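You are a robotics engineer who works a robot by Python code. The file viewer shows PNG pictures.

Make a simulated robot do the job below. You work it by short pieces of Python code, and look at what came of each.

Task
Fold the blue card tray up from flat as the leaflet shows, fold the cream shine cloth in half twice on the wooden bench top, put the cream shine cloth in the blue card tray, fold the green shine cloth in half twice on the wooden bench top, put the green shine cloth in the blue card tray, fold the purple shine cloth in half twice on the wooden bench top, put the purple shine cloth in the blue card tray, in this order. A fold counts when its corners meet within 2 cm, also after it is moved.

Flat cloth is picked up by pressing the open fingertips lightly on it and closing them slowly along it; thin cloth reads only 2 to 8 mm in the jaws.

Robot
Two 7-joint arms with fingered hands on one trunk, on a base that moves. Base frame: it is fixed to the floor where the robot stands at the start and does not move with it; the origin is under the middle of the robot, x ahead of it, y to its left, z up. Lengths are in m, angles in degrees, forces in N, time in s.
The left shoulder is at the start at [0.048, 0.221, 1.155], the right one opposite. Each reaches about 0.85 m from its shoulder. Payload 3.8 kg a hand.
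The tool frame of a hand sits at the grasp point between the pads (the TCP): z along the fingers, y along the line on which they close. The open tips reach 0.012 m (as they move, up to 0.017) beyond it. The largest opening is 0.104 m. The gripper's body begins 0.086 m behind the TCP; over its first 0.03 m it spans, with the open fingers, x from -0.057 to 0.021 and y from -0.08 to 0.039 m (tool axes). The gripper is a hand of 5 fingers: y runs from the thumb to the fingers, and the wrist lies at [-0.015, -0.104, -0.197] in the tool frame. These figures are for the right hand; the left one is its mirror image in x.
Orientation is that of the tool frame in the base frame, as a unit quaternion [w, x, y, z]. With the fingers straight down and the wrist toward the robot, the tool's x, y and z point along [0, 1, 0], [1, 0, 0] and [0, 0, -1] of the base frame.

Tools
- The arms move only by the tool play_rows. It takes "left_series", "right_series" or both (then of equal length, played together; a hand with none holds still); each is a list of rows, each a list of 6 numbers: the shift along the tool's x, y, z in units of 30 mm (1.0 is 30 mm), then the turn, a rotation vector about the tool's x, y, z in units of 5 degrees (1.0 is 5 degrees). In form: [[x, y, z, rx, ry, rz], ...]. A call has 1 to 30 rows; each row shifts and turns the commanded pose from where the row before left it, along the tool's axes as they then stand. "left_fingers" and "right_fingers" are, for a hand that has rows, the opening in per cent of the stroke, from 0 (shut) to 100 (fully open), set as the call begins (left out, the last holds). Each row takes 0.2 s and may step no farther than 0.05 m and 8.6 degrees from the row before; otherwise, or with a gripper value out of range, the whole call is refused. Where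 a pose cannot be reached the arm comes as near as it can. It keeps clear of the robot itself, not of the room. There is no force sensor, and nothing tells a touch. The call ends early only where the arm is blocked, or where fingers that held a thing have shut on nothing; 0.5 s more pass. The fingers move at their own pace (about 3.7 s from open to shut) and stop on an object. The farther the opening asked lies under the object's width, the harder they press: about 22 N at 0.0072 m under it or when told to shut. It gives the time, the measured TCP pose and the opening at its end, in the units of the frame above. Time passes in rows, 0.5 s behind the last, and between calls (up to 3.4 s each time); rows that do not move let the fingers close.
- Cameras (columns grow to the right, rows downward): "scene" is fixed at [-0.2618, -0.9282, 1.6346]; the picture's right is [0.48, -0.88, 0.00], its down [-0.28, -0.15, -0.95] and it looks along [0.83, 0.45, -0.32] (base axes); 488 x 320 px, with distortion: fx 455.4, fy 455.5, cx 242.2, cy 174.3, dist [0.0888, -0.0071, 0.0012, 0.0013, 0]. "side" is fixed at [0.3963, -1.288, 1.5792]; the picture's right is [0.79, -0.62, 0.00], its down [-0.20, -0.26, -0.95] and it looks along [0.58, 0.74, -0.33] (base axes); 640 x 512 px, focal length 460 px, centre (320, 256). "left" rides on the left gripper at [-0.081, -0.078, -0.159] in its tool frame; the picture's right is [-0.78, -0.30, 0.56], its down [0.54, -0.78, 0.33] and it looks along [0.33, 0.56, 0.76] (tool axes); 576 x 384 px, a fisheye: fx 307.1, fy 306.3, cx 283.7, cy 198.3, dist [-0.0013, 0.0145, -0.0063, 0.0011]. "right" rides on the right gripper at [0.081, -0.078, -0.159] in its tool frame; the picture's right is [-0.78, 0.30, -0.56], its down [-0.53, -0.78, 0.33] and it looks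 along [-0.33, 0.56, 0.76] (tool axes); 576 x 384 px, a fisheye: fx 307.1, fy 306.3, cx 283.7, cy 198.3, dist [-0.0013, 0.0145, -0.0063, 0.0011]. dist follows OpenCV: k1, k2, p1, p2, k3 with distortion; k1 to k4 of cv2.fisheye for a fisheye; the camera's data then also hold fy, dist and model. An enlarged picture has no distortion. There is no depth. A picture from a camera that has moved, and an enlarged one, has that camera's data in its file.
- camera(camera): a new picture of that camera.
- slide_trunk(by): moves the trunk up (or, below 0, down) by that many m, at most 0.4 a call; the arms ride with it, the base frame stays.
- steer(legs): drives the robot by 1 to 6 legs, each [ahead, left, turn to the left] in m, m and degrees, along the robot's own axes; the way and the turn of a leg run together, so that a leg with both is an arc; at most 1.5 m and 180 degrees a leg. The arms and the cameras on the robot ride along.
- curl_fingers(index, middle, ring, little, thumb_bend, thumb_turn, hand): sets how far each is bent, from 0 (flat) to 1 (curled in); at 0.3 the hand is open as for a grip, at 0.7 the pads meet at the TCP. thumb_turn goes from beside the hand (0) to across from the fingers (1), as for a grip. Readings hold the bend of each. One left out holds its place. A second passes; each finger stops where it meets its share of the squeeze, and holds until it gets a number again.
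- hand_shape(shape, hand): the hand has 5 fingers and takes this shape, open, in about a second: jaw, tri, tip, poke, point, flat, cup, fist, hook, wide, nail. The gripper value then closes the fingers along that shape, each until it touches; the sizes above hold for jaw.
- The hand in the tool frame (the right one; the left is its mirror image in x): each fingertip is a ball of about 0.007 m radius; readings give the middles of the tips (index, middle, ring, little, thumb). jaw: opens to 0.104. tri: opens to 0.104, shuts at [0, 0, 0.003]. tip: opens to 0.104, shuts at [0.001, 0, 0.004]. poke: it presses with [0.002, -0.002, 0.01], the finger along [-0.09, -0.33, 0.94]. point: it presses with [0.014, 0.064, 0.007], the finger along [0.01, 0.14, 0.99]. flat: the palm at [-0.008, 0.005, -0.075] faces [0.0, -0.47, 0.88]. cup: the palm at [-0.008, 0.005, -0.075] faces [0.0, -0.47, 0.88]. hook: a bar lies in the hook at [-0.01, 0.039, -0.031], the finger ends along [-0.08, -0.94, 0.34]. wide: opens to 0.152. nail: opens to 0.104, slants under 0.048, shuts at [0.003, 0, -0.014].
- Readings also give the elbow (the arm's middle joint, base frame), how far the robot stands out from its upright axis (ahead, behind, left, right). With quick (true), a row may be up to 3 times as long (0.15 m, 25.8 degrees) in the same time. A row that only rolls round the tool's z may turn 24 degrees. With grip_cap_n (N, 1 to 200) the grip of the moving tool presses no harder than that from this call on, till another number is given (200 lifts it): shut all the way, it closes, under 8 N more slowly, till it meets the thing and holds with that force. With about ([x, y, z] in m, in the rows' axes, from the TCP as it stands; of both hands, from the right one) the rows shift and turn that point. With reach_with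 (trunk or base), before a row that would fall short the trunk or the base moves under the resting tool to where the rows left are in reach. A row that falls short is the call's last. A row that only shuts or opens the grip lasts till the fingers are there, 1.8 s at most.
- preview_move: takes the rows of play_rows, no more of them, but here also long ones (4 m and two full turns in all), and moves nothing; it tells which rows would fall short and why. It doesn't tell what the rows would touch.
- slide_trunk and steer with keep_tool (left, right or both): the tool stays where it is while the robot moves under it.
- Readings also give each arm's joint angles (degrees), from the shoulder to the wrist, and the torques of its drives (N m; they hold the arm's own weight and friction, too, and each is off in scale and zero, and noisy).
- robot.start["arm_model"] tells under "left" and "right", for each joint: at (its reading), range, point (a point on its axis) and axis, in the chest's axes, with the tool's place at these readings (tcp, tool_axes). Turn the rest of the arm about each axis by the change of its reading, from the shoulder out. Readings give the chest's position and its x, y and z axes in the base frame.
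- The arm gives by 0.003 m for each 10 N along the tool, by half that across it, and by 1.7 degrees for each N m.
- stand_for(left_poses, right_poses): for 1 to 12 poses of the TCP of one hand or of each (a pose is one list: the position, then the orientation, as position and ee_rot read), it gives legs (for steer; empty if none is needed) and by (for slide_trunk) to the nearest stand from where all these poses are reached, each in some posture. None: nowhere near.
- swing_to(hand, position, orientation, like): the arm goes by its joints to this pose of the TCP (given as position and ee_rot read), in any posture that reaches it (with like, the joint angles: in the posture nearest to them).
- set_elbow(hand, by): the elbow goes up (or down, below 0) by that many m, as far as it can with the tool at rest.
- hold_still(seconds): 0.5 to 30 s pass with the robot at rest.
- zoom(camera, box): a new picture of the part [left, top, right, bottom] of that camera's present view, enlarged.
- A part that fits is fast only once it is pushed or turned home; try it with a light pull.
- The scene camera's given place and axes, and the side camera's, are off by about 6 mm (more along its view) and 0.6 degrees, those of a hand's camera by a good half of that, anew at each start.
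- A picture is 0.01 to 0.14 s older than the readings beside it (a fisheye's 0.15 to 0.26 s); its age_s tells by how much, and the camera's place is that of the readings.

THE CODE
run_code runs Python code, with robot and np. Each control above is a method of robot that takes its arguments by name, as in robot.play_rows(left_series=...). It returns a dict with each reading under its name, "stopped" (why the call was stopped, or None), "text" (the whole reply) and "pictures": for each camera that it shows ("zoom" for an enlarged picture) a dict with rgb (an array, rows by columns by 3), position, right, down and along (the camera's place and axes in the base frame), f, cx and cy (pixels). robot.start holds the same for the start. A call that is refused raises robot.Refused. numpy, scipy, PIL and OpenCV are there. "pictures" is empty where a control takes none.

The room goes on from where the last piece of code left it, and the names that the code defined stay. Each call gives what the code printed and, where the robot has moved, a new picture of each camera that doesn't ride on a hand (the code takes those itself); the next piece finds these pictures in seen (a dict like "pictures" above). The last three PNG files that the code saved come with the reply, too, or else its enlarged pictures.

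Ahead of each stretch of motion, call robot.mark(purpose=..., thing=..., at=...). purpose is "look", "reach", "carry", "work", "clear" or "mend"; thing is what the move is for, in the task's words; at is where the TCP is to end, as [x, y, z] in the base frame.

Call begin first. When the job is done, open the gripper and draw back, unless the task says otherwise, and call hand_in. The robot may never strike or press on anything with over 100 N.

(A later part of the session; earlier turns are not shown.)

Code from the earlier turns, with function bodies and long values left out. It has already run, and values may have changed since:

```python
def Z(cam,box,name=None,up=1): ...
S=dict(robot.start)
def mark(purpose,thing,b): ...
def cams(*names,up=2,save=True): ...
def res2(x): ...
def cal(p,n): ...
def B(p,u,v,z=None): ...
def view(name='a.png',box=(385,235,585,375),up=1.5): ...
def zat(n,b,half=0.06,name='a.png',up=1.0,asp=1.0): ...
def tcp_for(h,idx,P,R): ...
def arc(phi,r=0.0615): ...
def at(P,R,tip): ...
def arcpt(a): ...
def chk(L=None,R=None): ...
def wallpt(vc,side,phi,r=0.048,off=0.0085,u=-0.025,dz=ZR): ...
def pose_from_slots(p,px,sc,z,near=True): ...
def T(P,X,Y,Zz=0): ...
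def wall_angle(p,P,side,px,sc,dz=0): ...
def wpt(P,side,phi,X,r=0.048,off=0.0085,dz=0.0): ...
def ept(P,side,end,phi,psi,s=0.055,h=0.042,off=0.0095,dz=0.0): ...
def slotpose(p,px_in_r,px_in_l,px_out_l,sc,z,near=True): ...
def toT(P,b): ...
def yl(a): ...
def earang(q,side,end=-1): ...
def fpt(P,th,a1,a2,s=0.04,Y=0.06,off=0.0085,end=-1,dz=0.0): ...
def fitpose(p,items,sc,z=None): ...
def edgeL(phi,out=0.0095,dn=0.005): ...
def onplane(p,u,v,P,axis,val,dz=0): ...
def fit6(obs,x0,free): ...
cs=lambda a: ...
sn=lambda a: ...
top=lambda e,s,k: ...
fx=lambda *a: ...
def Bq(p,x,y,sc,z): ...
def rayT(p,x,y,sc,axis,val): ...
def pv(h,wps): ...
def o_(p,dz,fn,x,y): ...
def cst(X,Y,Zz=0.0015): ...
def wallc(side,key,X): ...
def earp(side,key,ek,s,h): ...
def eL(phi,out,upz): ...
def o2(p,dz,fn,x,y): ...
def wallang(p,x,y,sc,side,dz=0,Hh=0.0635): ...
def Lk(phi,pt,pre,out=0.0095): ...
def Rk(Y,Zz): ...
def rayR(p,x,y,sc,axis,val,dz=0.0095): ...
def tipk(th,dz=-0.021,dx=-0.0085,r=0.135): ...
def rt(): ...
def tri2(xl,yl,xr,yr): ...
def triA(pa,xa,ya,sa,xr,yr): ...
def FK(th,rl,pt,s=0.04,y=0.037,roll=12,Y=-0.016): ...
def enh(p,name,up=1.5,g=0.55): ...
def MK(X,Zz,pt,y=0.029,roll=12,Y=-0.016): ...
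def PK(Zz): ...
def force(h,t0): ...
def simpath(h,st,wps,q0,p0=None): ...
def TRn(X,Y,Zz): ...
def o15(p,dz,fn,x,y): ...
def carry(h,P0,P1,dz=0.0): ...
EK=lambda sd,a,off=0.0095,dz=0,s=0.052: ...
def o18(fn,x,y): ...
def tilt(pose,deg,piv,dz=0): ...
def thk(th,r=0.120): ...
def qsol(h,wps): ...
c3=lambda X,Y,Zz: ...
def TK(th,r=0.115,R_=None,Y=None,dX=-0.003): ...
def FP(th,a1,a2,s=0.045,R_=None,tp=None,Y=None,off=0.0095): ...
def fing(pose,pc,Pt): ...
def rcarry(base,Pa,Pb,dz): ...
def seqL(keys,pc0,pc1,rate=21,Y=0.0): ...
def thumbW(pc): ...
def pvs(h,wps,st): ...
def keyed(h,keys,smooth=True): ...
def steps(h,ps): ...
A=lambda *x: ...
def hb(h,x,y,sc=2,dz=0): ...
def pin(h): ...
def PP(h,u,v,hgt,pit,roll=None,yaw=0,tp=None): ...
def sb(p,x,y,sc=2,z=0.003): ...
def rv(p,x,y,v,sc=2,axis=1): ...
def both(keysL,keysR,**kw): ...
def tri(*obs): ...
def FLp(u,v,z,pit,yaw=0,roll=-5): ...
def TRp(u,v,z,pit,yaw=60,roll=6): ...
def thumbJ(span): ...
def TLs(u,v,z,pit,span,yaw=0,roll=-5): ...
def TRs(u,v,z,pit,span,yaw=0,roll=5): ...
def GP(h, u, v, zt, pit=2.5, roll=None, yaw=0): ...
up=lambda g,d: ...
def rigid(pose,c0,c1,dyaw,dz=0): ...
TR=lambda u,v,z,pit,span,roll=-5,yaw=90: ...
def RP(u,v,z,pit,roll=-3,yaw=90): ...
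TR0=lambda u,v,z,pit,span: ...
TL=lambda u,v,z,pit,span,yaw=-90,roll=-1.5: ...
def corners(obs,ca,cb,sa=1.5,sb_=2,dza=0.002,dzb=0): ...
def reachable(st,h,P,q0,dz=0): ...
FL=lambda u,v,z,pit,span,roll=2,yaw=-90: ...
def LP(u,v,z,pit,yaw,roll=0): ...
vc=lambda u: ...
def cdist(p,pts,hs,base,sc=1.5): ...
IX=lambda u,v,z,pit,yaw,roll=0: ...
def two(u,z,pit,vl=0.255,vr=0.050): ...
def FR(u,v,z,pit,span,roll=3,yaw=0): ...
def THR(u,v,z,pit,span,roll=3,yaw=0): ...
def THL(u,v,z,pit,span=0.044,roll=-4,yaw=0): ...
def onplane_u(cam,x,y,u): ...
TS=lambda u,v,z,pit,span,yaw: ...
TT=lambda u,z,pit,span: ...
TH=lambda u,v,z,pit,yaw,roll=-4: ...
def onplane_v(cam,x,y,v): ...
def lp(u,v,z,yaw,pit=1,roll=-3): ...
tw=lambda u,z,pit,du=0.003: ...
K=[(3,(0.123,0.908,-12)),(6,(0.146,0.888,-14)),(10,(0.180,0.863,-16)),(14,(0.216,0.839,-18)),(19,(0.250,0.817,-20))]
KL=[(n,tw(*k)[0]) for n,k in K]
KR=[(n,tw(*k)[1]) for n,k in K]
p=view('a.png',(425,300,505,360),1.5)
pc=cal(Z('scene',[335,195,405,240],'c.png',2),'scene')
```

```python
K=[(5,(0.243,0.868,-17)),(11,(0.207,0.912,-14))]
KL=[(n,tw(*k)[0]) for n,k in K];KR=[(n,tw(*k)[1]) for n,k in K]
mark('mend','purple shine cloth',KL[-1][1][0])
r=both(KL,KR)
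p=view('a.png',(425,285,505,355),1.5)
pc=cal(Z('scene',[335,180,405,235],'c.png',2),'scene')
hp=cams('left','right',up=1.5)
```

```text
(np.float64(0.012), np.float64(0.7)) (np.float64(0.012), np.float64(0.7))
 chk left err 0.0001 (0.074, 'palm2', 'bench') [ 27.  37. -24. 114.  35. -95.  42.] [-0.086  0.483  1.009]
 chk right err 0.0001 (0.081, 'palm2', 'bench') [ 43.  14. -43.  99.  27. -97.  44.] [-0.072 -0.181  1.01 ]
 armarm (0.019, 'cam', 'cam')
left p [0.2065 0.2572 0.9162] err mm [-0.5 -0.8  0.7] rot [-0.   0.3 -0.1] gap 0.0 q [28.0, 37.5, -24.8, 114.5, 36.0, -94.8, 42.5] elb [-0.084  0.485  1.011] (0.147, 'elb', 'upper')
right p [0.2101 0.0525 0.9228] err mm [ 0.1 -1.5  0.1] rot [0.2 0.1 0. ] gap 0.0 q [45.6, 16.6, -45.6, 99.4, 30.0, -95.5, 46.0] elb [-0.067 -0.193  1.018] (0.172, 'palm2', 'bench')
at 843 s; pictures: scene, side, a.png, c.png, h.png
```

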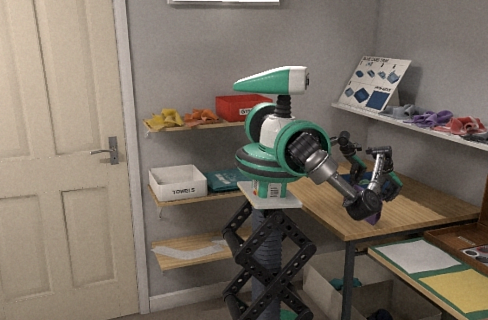

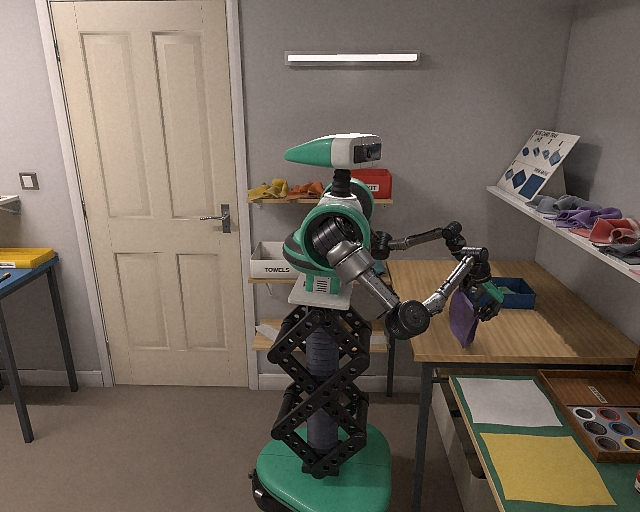

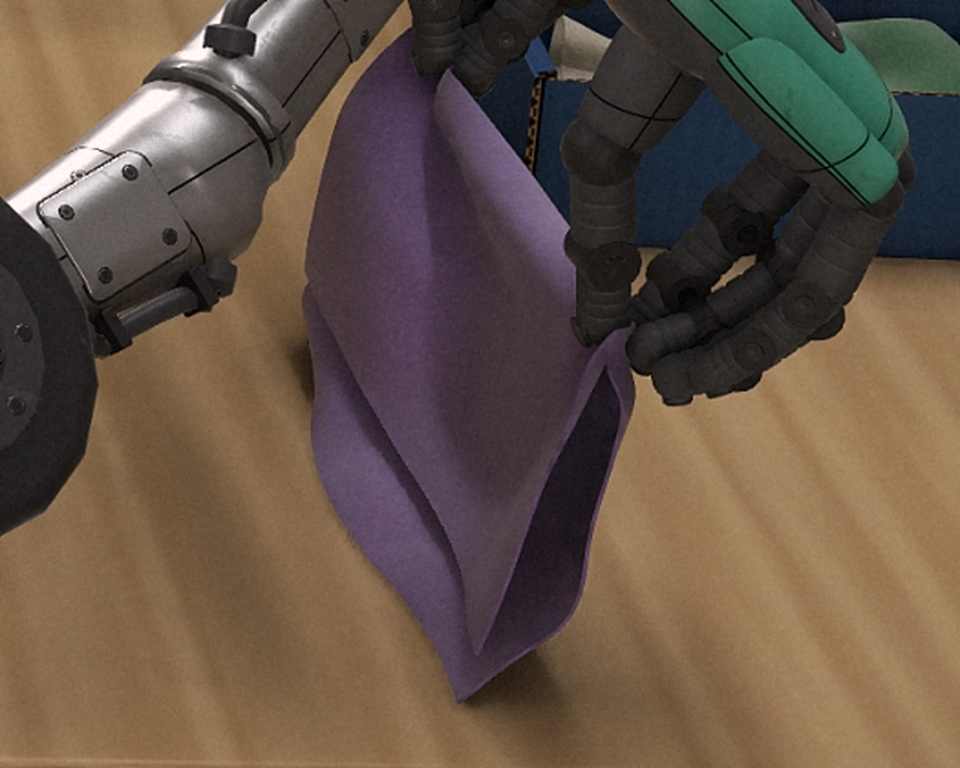

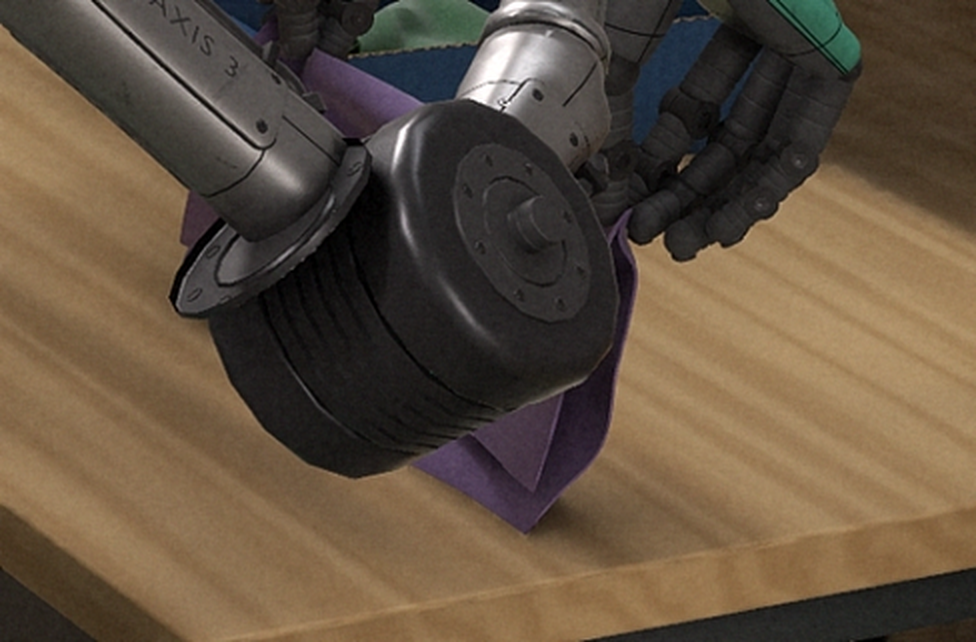

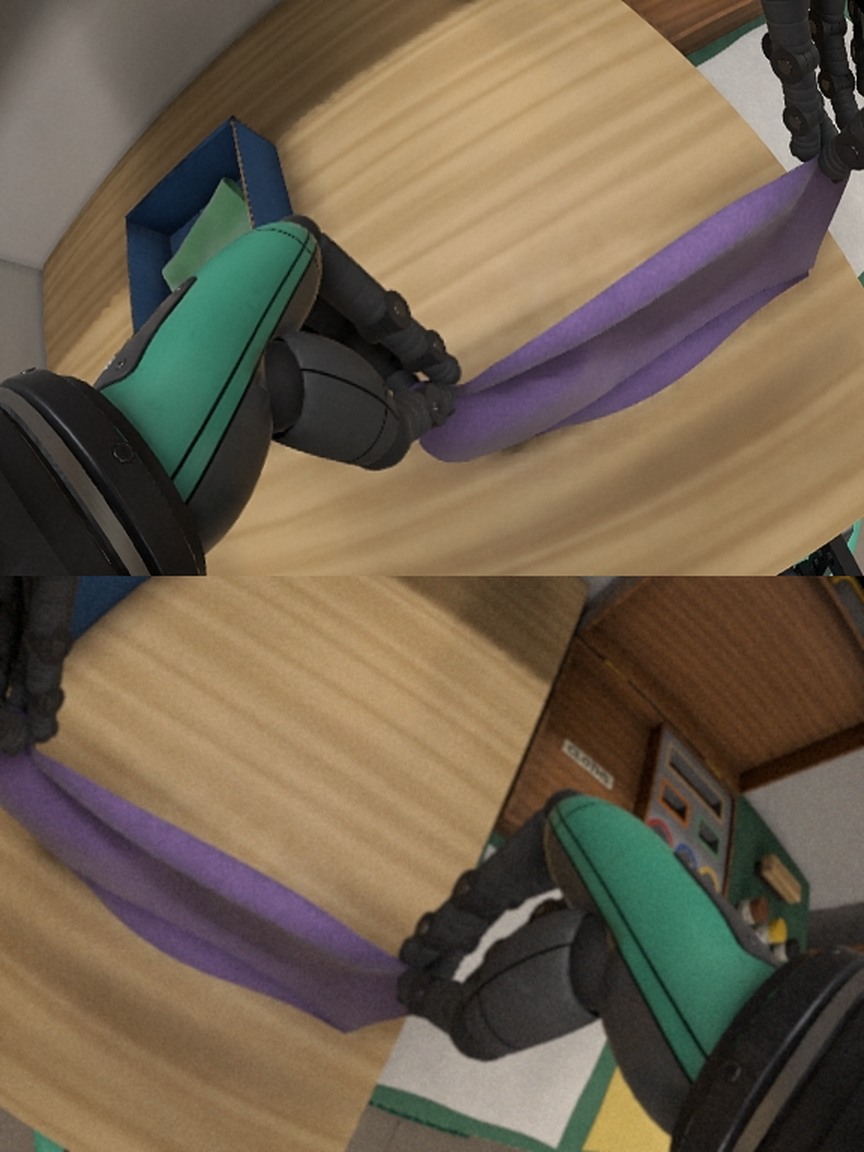

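```python
p2=view('a.png',(441,303,463,331),1.5)
pl=zat('left',A(0.18,0.25,0.81),0.06,'b.png',1.3)
pc2=cal(Z('scene',[340,190,364,214],'c.png',2),'scene')
print(tri((p,462/1.5,700/1.5,0),(pc,525/2,532/2,0)),tri((p,478/1.5,653/1.5,0),(pc,533/2,490/2,0)),tri((p,306/1.5,272/1.5,0),(pc,181/2,241/2,0)))
```

```text
[0.162  0.0378 0.7991] [0.1659 0.0404 0.8141] [0.1692 0.2862 0.8218]
at 843 s; pictures: a.png, b.png, c.png
```

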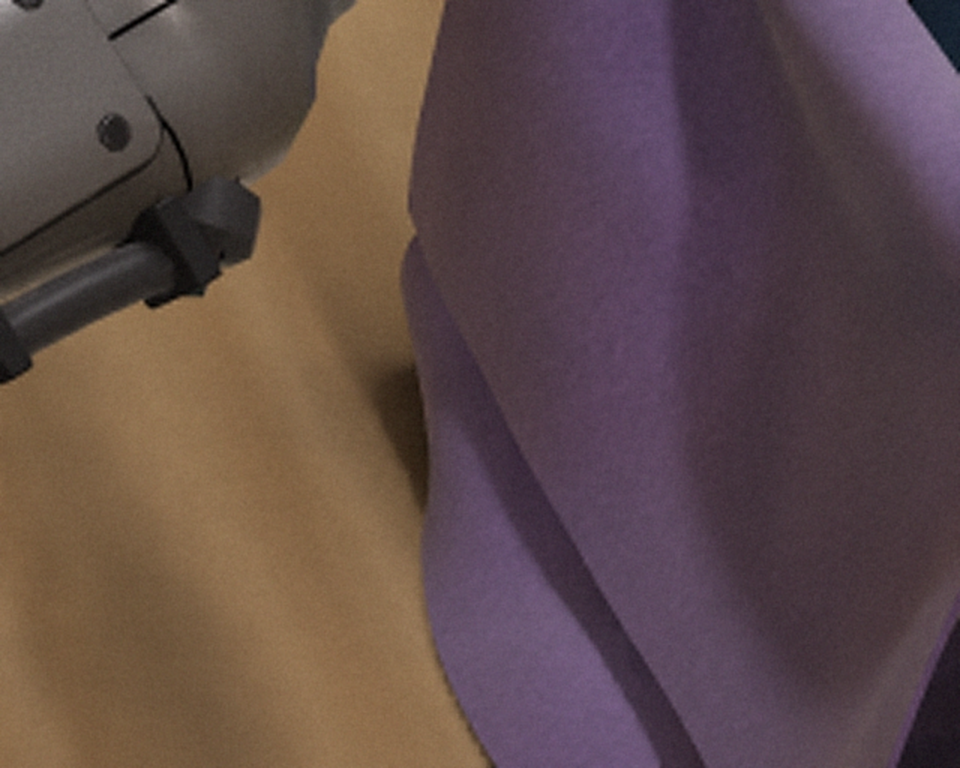

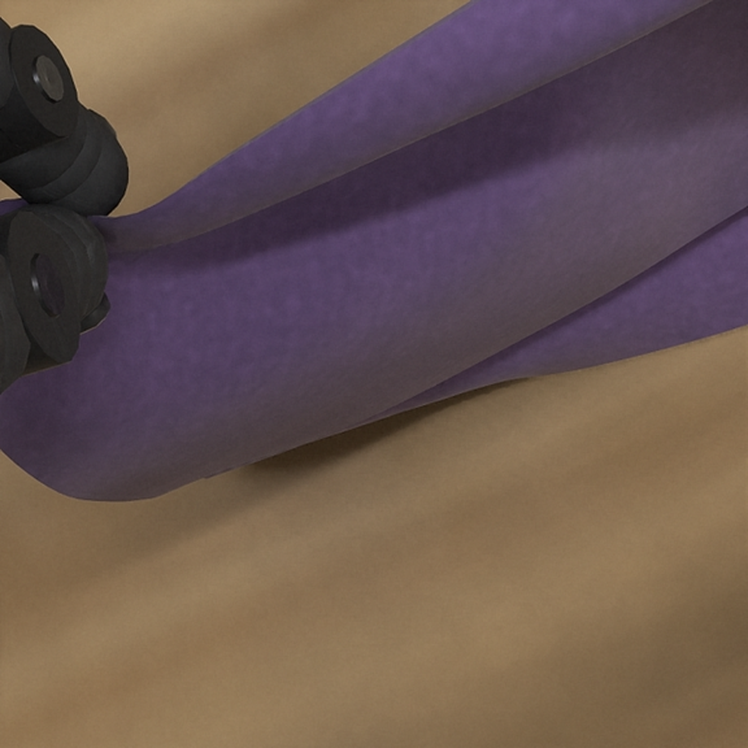

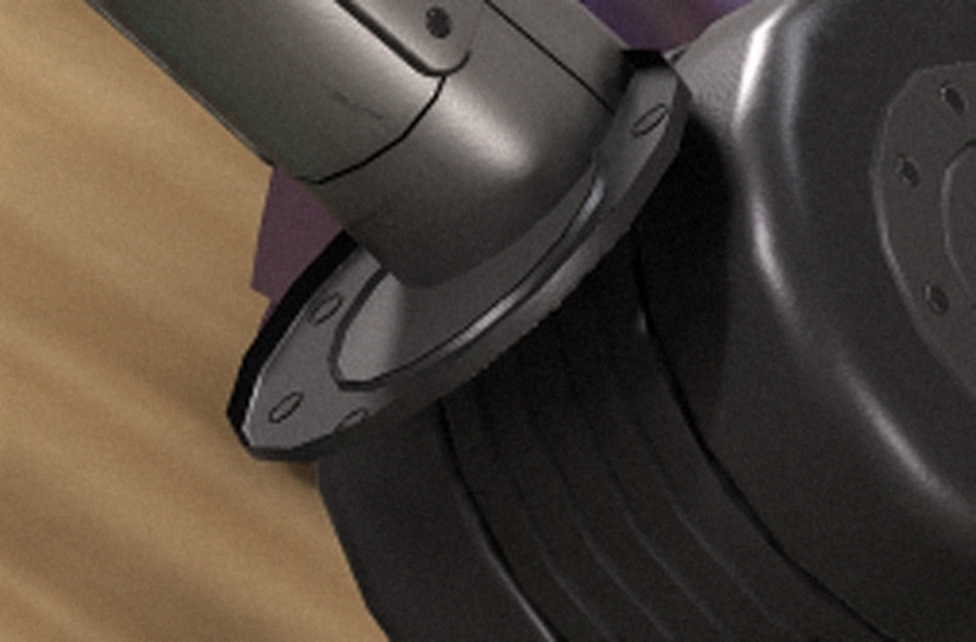

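```python
kl=GP('left',0.213,0.258,0.927,-17);kr=GP('right',0.212,0.054,0.917,-16,5.5)
r=both([(4,kl)],[(4,kr)])
p2=view('a.png',(441,300,463,328),1.5)
p=view('b.png',(425,285,505,355),1.5)
pl=zat('left',A(0.18,0.25,0.81),0.06,'c.png',1.3)
```

```text
(np.float64(0.005), np.float64(0.9)) (np.float64(0.0017), np.float64(0.6))
 chk left err 0.0001 (0.147, 'elb', 'upper') [ 32.  36. -25. 111.  39. -99.  42.] [-0.068  0.478  1.016]
 chk right err 0.0 (0.173, 'palm2', 'bench') [ 47.  15. -45.  97.  31. -97.  46.] [-0.06  -0.187  1.023]
 armarm (0.019, 'cam', 'cam')
left p [0.213  0.2574 0.9305] err mm [-0.  -0.6  0. ] rot [ 0.2 -0.  -0.2] gap 0.0 q [32.2, 36.0, -25.0, 111.4, 38.3, -98.8, 41.5] elb [-0.068  0.477  1.016] (0.15, 'elb', 'bench')
right p [0.212  0.0538 0.9273] err mm [-0.  -0.2 -0.4] rot [ 0.3 -0.3  0.1] gap 0.0 q [46.8, 15.5, -45.1, 97.6, 31.2, -96.8, 45.5] elb [-0.061 -0.188  1.022] (0.176, 'palm2', 'bench')
at 844 s; pictures: scene, side, a.png, b.png, c.png
```

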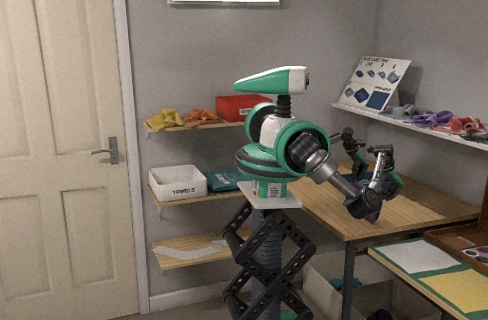

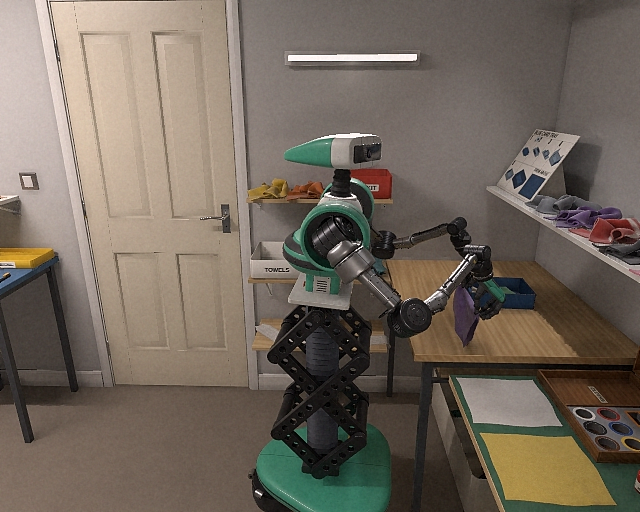

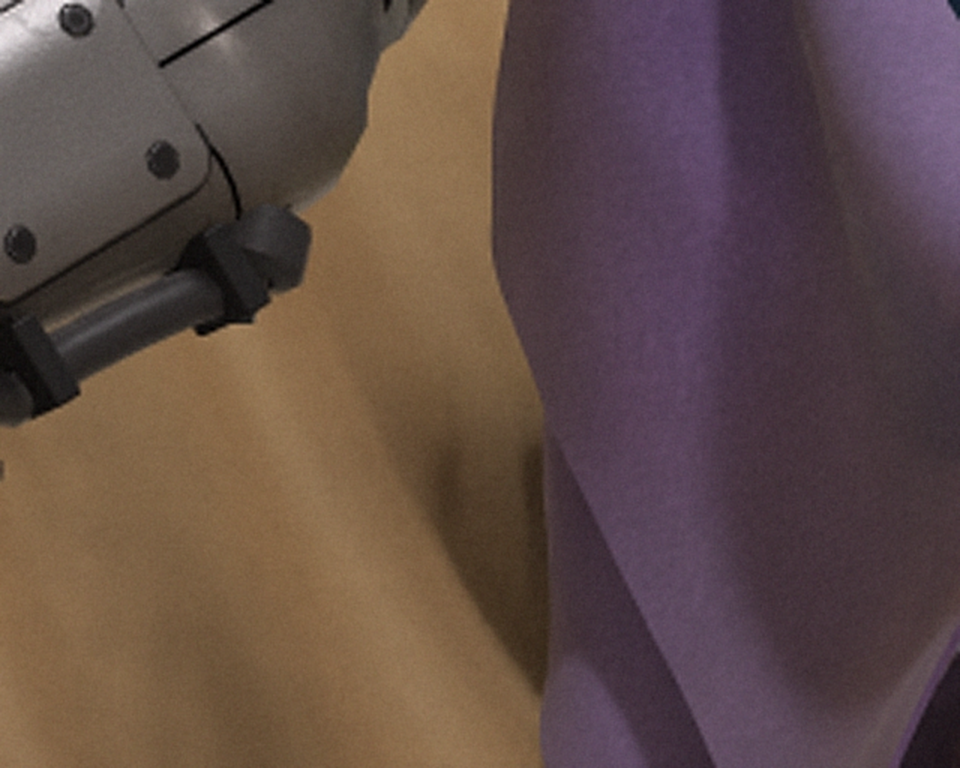

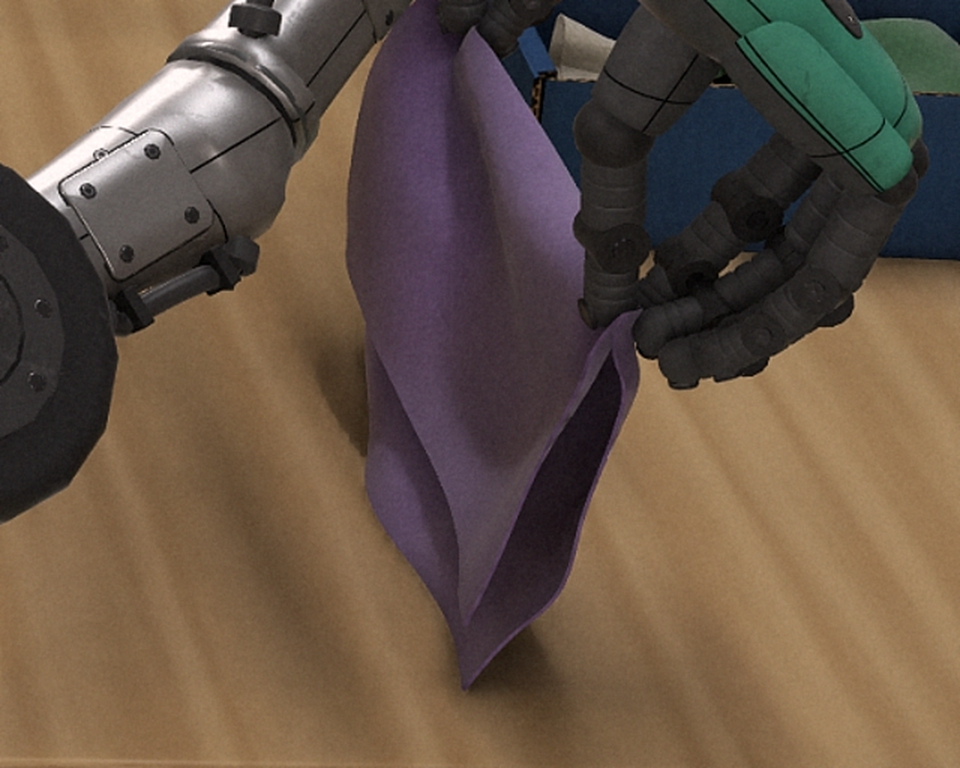

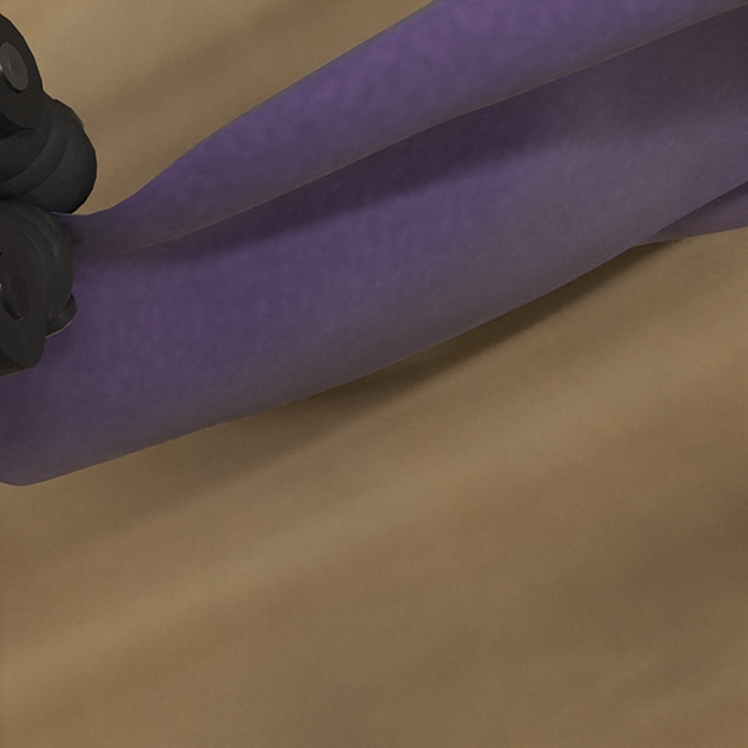

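```python
K=[(3,(0.198,0.940,-15)),(9,(0.130,0.942,-12)),(12,(0.108,0.934,-12)),(16,(0.130,0.923,-13)),(21,(0.168,0.912,-15)),(24,(0.184,0.905,-16))]
KL=[(n,tw(*k)[0]) for n,k in K];KR=[(n,tw(*k)[1]) for n,k in K]
r=both(KL,KR)
p2=view('a.png',(432,303,458,331),1.5)
p=view('b.png',(415,285,495,355),1.5)
hp=cams('left','right',up=1.5)
```

```text
(np.float64(0.0131), np.float64(0.8)) (np.float64(0.0136), np.float64(0.7))
 chk left err 0.0001 (0.115, 'elb', 'upper') [ 25.  39. -24. 118.  37. -96.  44.] [-0.097  0.491  1.007]
 chk right err 0.0001 (0.164, 'palm2', 'bench') [ 43.  18. -46. 103.  30. -98.  48.] [-0.076 -0.197  1.011]
 armarm (0.019, 'cam', 'cam')
left p [0.1842 0.2572 0.9083] err mm [ 0.2 -0.8 -0.2] rot [-0.1 -0.3 -0.1] gap 0.0 q [24.2, 38.4, -23.8, 117.9, 36.2, -95.5, 43.7] elb [-0.099  0.491  1.007] (0.144, 'elb', 'upper')
right p [0.1875 0.0531 0.916 ] err mm [ 0.5 -0.9  0.3] rot [-0.2 -0.6  0.2] gap 0.0 q [43.2, 17.8, -46.1, 103.1, 29.9, -97.3, 47.5] elb [-0.077 -0.197  1.012] (0.165, 'palm2', 'bench')
at 849 s; pictures: scene, side, a.png, b.png, h.png
```

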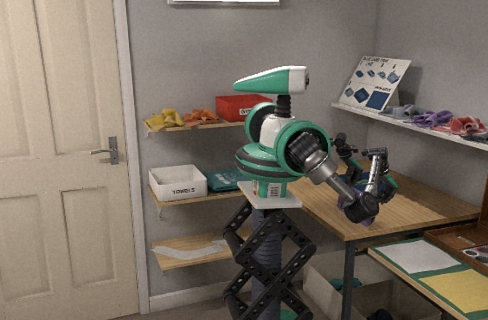

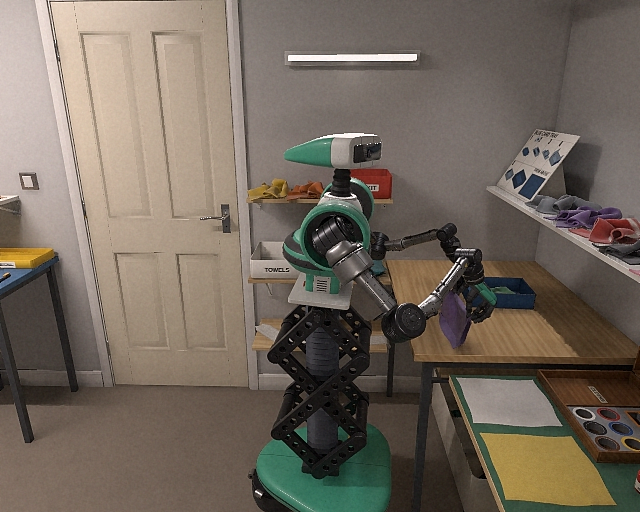

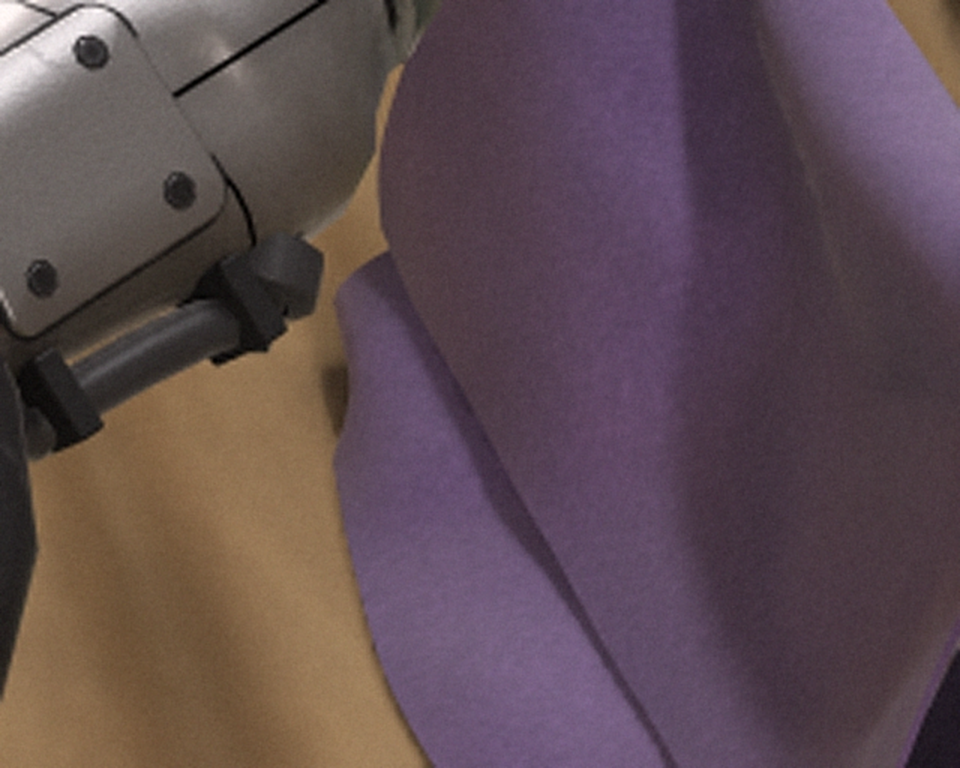

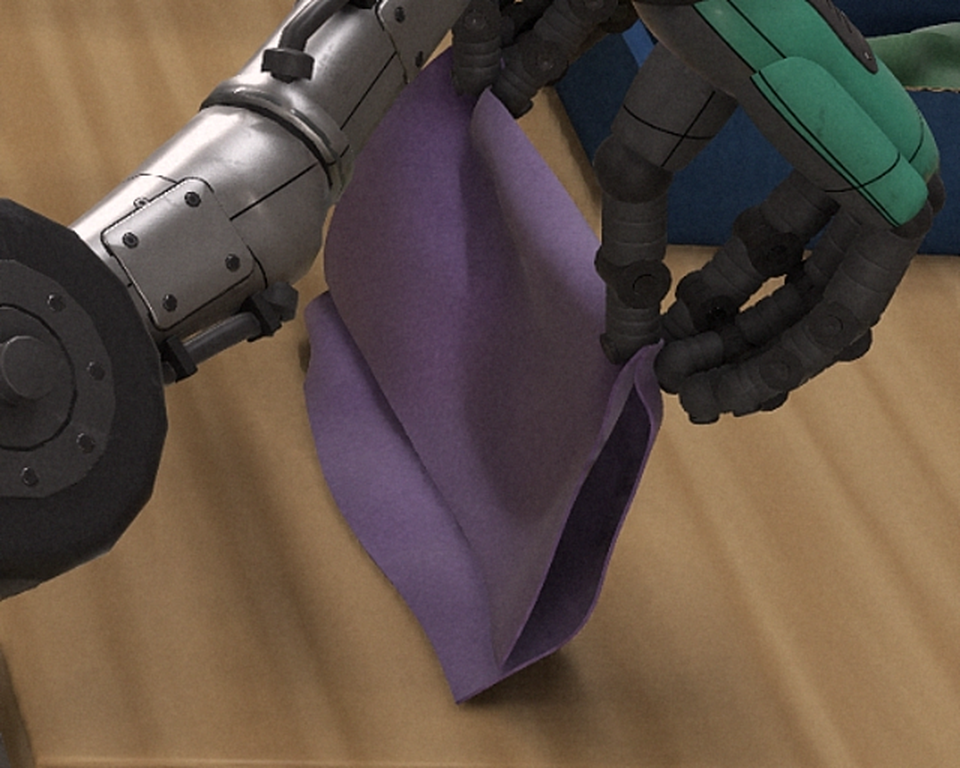

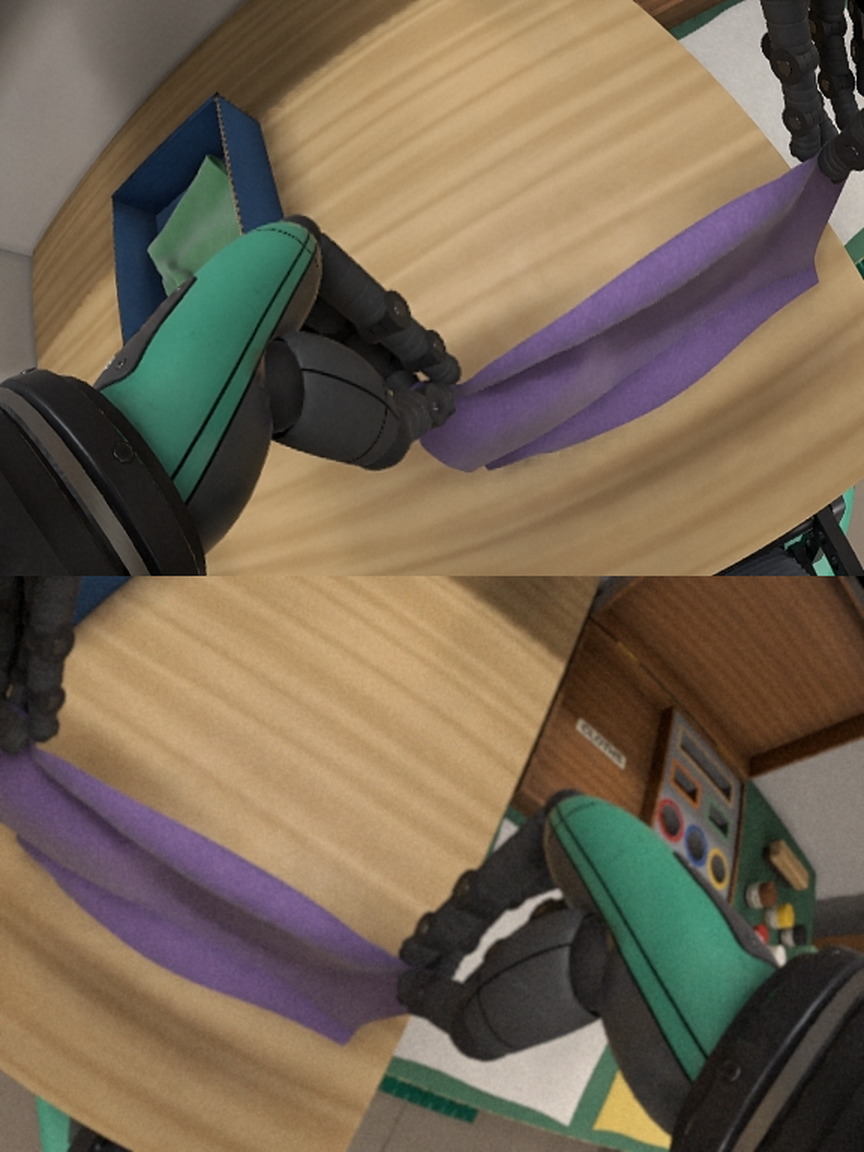

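```python
print('bottom R',sb(p,458,703,1.5,0.002),'bottom L',sb(p,307,305,1.5,0.008),hb('left',487,467,1.5,0.004))
K=[(4,(0.166,0.9135,-17)),(8,(0.166,0.896,-19))]
KL=[(n,tw(*k)[0]) for n,k in K];KR=[(n,tw(*k)[1]) for n,k in K]
r=both(KL,KR)
p2=view('a.png',(432,303,458,331),1.5)
p=view('b.png',(415,285,495,355),1.5)
hp=cams('left','right',up=1.5)
```

```text
bottom R [0.1288 0.0394 0.7965] bottom L [0.136  0.298  0.8025] [0.1344 0.284  0.8015]
(np.float64(0.0066), np.float64(0.6)) (np.float64(0.0066), np.float64(0.6))
 chk left err 0.0001 (0.14, 'elb', 'upper') [ 23.  39. -24. 119.  38. -97.  45.] [-0.105  0.493  1.005]
 chk right err 0.0001 (0.154, 'palm2', 'bench') [ 42.  18. -46. 104.  31. -99.  48.] [-0.083 -0.198  1.007]
 armarm (0.019, 'cam', 'cam')
left p [0.1658 0.257  0.8997] err mm [-0.2 -1.   0.2] rot [-0.  -0.2 -0.1] gap 0.0 q [22.6, 38.6, -23.8, 118.9, 37.5, -97.3, 44.6] elb [-0.105  0.492  1.005] (0.145, 'elb', 'upper')
right p [0.169  0.0529 0.9065] err mm [-0.  -1.1 -0.2] rot [ 0.1 -0.3  0.3] gap 0.0 q [41.4, 18.1, -45.8, 104.2, 31.4, -99.2, 48.0] elb [-0.083 -0.199  1.006] (0.154, 'palm2', 'bench')
at 851 s; pictures: scene, side, a.png, b.png, h.png
```

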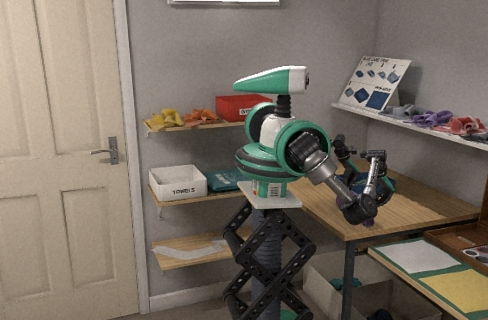

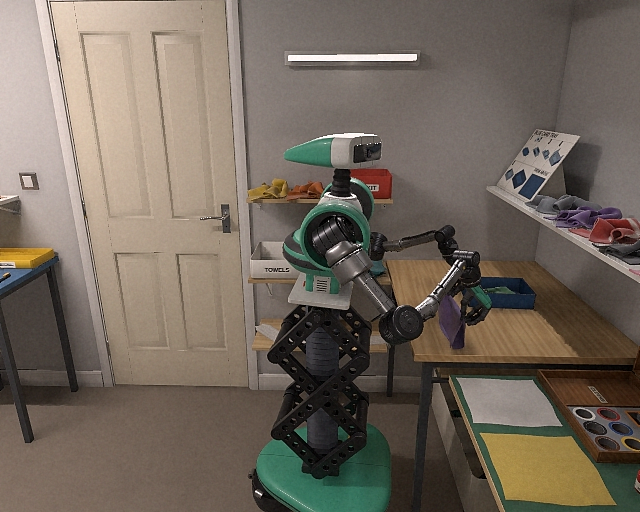

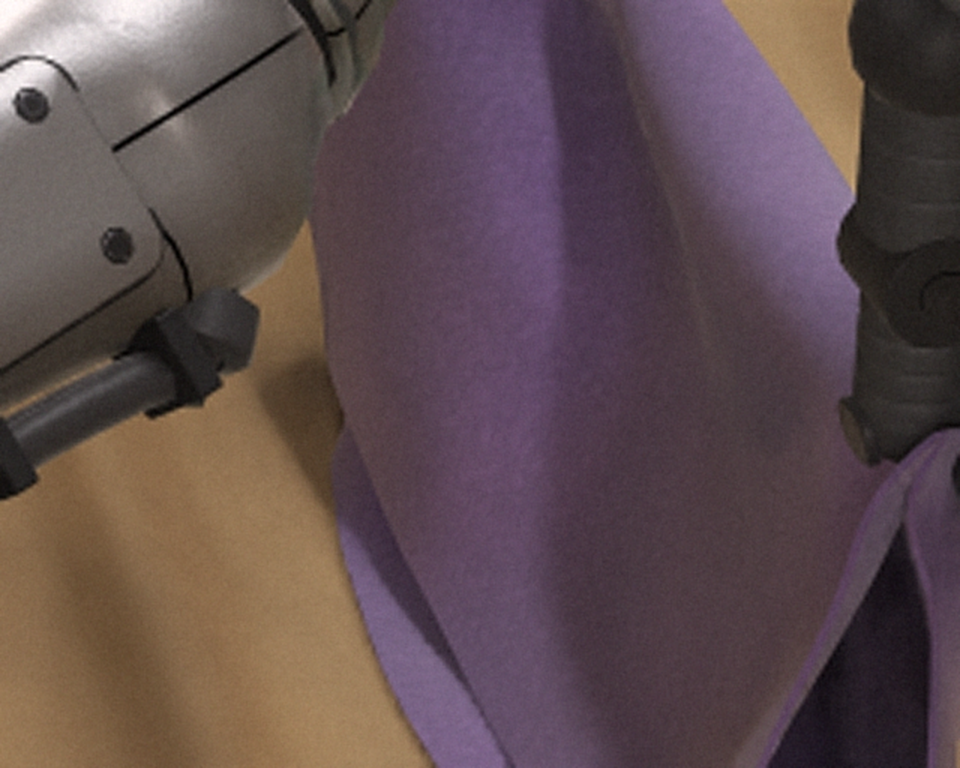

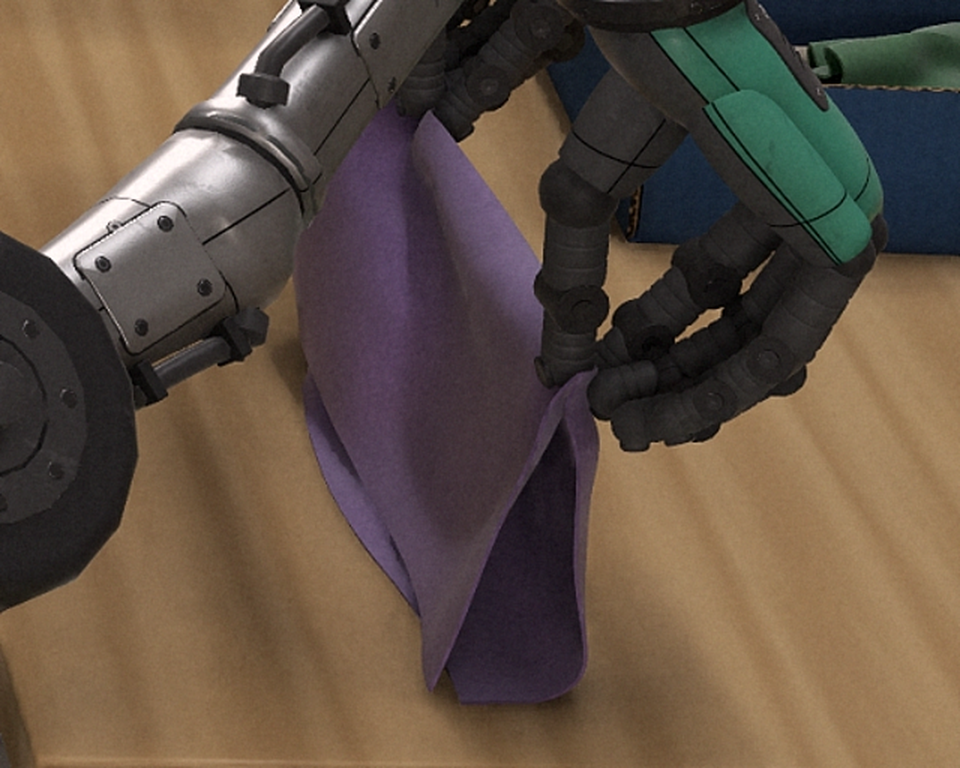

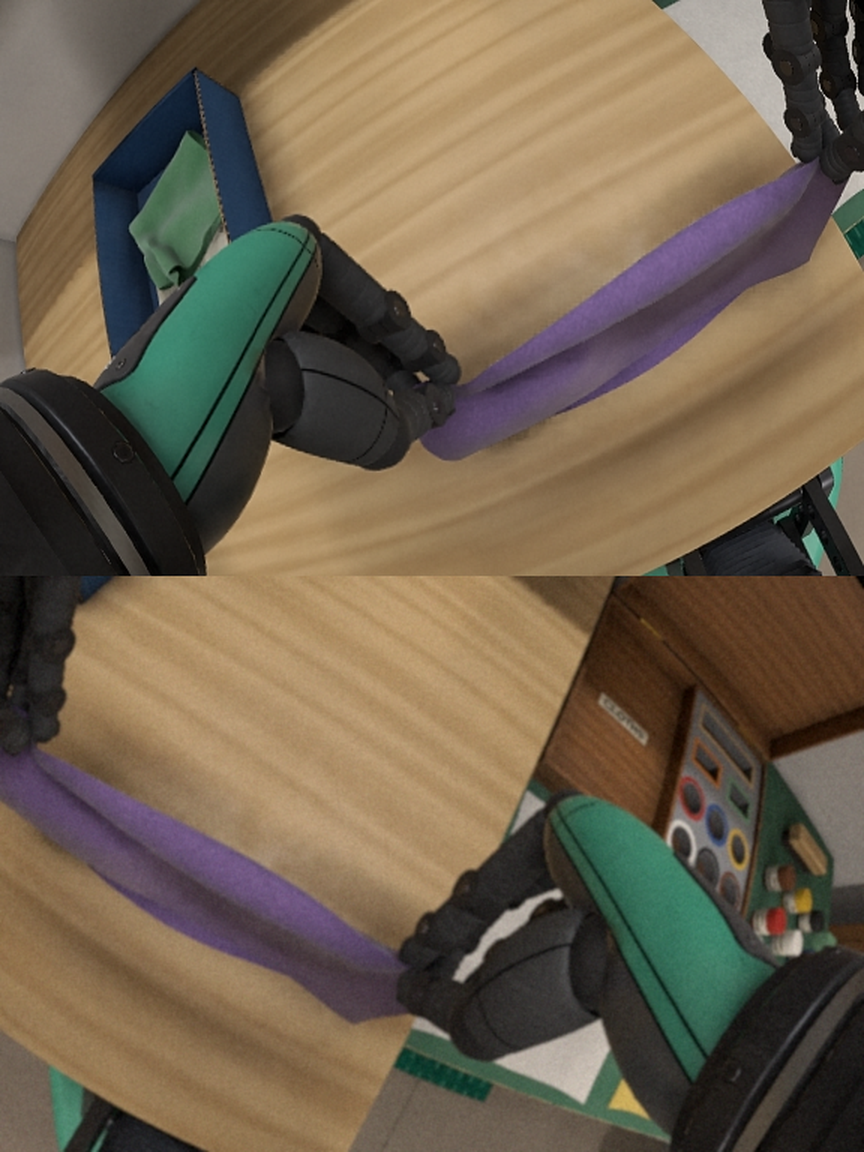

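```python
K=[(4,(0.182,0.890,-19)),(8,(0.201,0.874,-19)),(12,(0.217,0.851,-20))]
KL=[(n,tw(*k)[0]) for n,k in K];KR=[(n,tw(*k)[1]) for n,k in K]
mark('work','purple shine cloth',tw(0.228,0.826,-20)[0][0])
r=both(KL,KR)
p2=view('a.png',(432,303,458,331),1.5)
p=view('b.png',(420,295,495,355),1.5)
hp=cams('left','right',up=1.5)
```

```text
(np.float64(0.0088), np.float64(0.3)) (np.float64(0.0088), np.float64(0.3))
 chk left err 0.0001 (0.101, 'palm2', 'bench') [ 28.  34. -28. 103.  35. -90.  39.] [-0.083  0.469  1.001]
 chk right err 0.0001 (0.108, 'palm2', 'bench') [ 45.  13. -47.  87.  31. -90.  43.] [-0.067 -0.177  1.013]
 armarm (0.019, 'cam', 'cam')
left p [0.2169 0.2572 0.8542] err mm [-0.1 -0.8 -0.3] rot [-0.3 -0.3 -0.3] gap 0.0 q [27.6, 34.0, -27.5, 103.0, 35.3, -89.8, 38.4] elb [-0.083  0.469  1.001] (0.101, 'palm2', 'bench')
right p [0.2203 0.0533 0.8621] err mm [ 0.3 -0.7  0.4] rot [-0.1 -0.5  0.2] gap 0.0 q [44.5, 13.6, -46.9, 87.4, 30.2, -89.8, 42.3] elb [-0.067 -0.177  1.012] (0.11, 'palm2', 'bench')
at 854 s; pictures: scene, side, a.png, b.png, h.png
```

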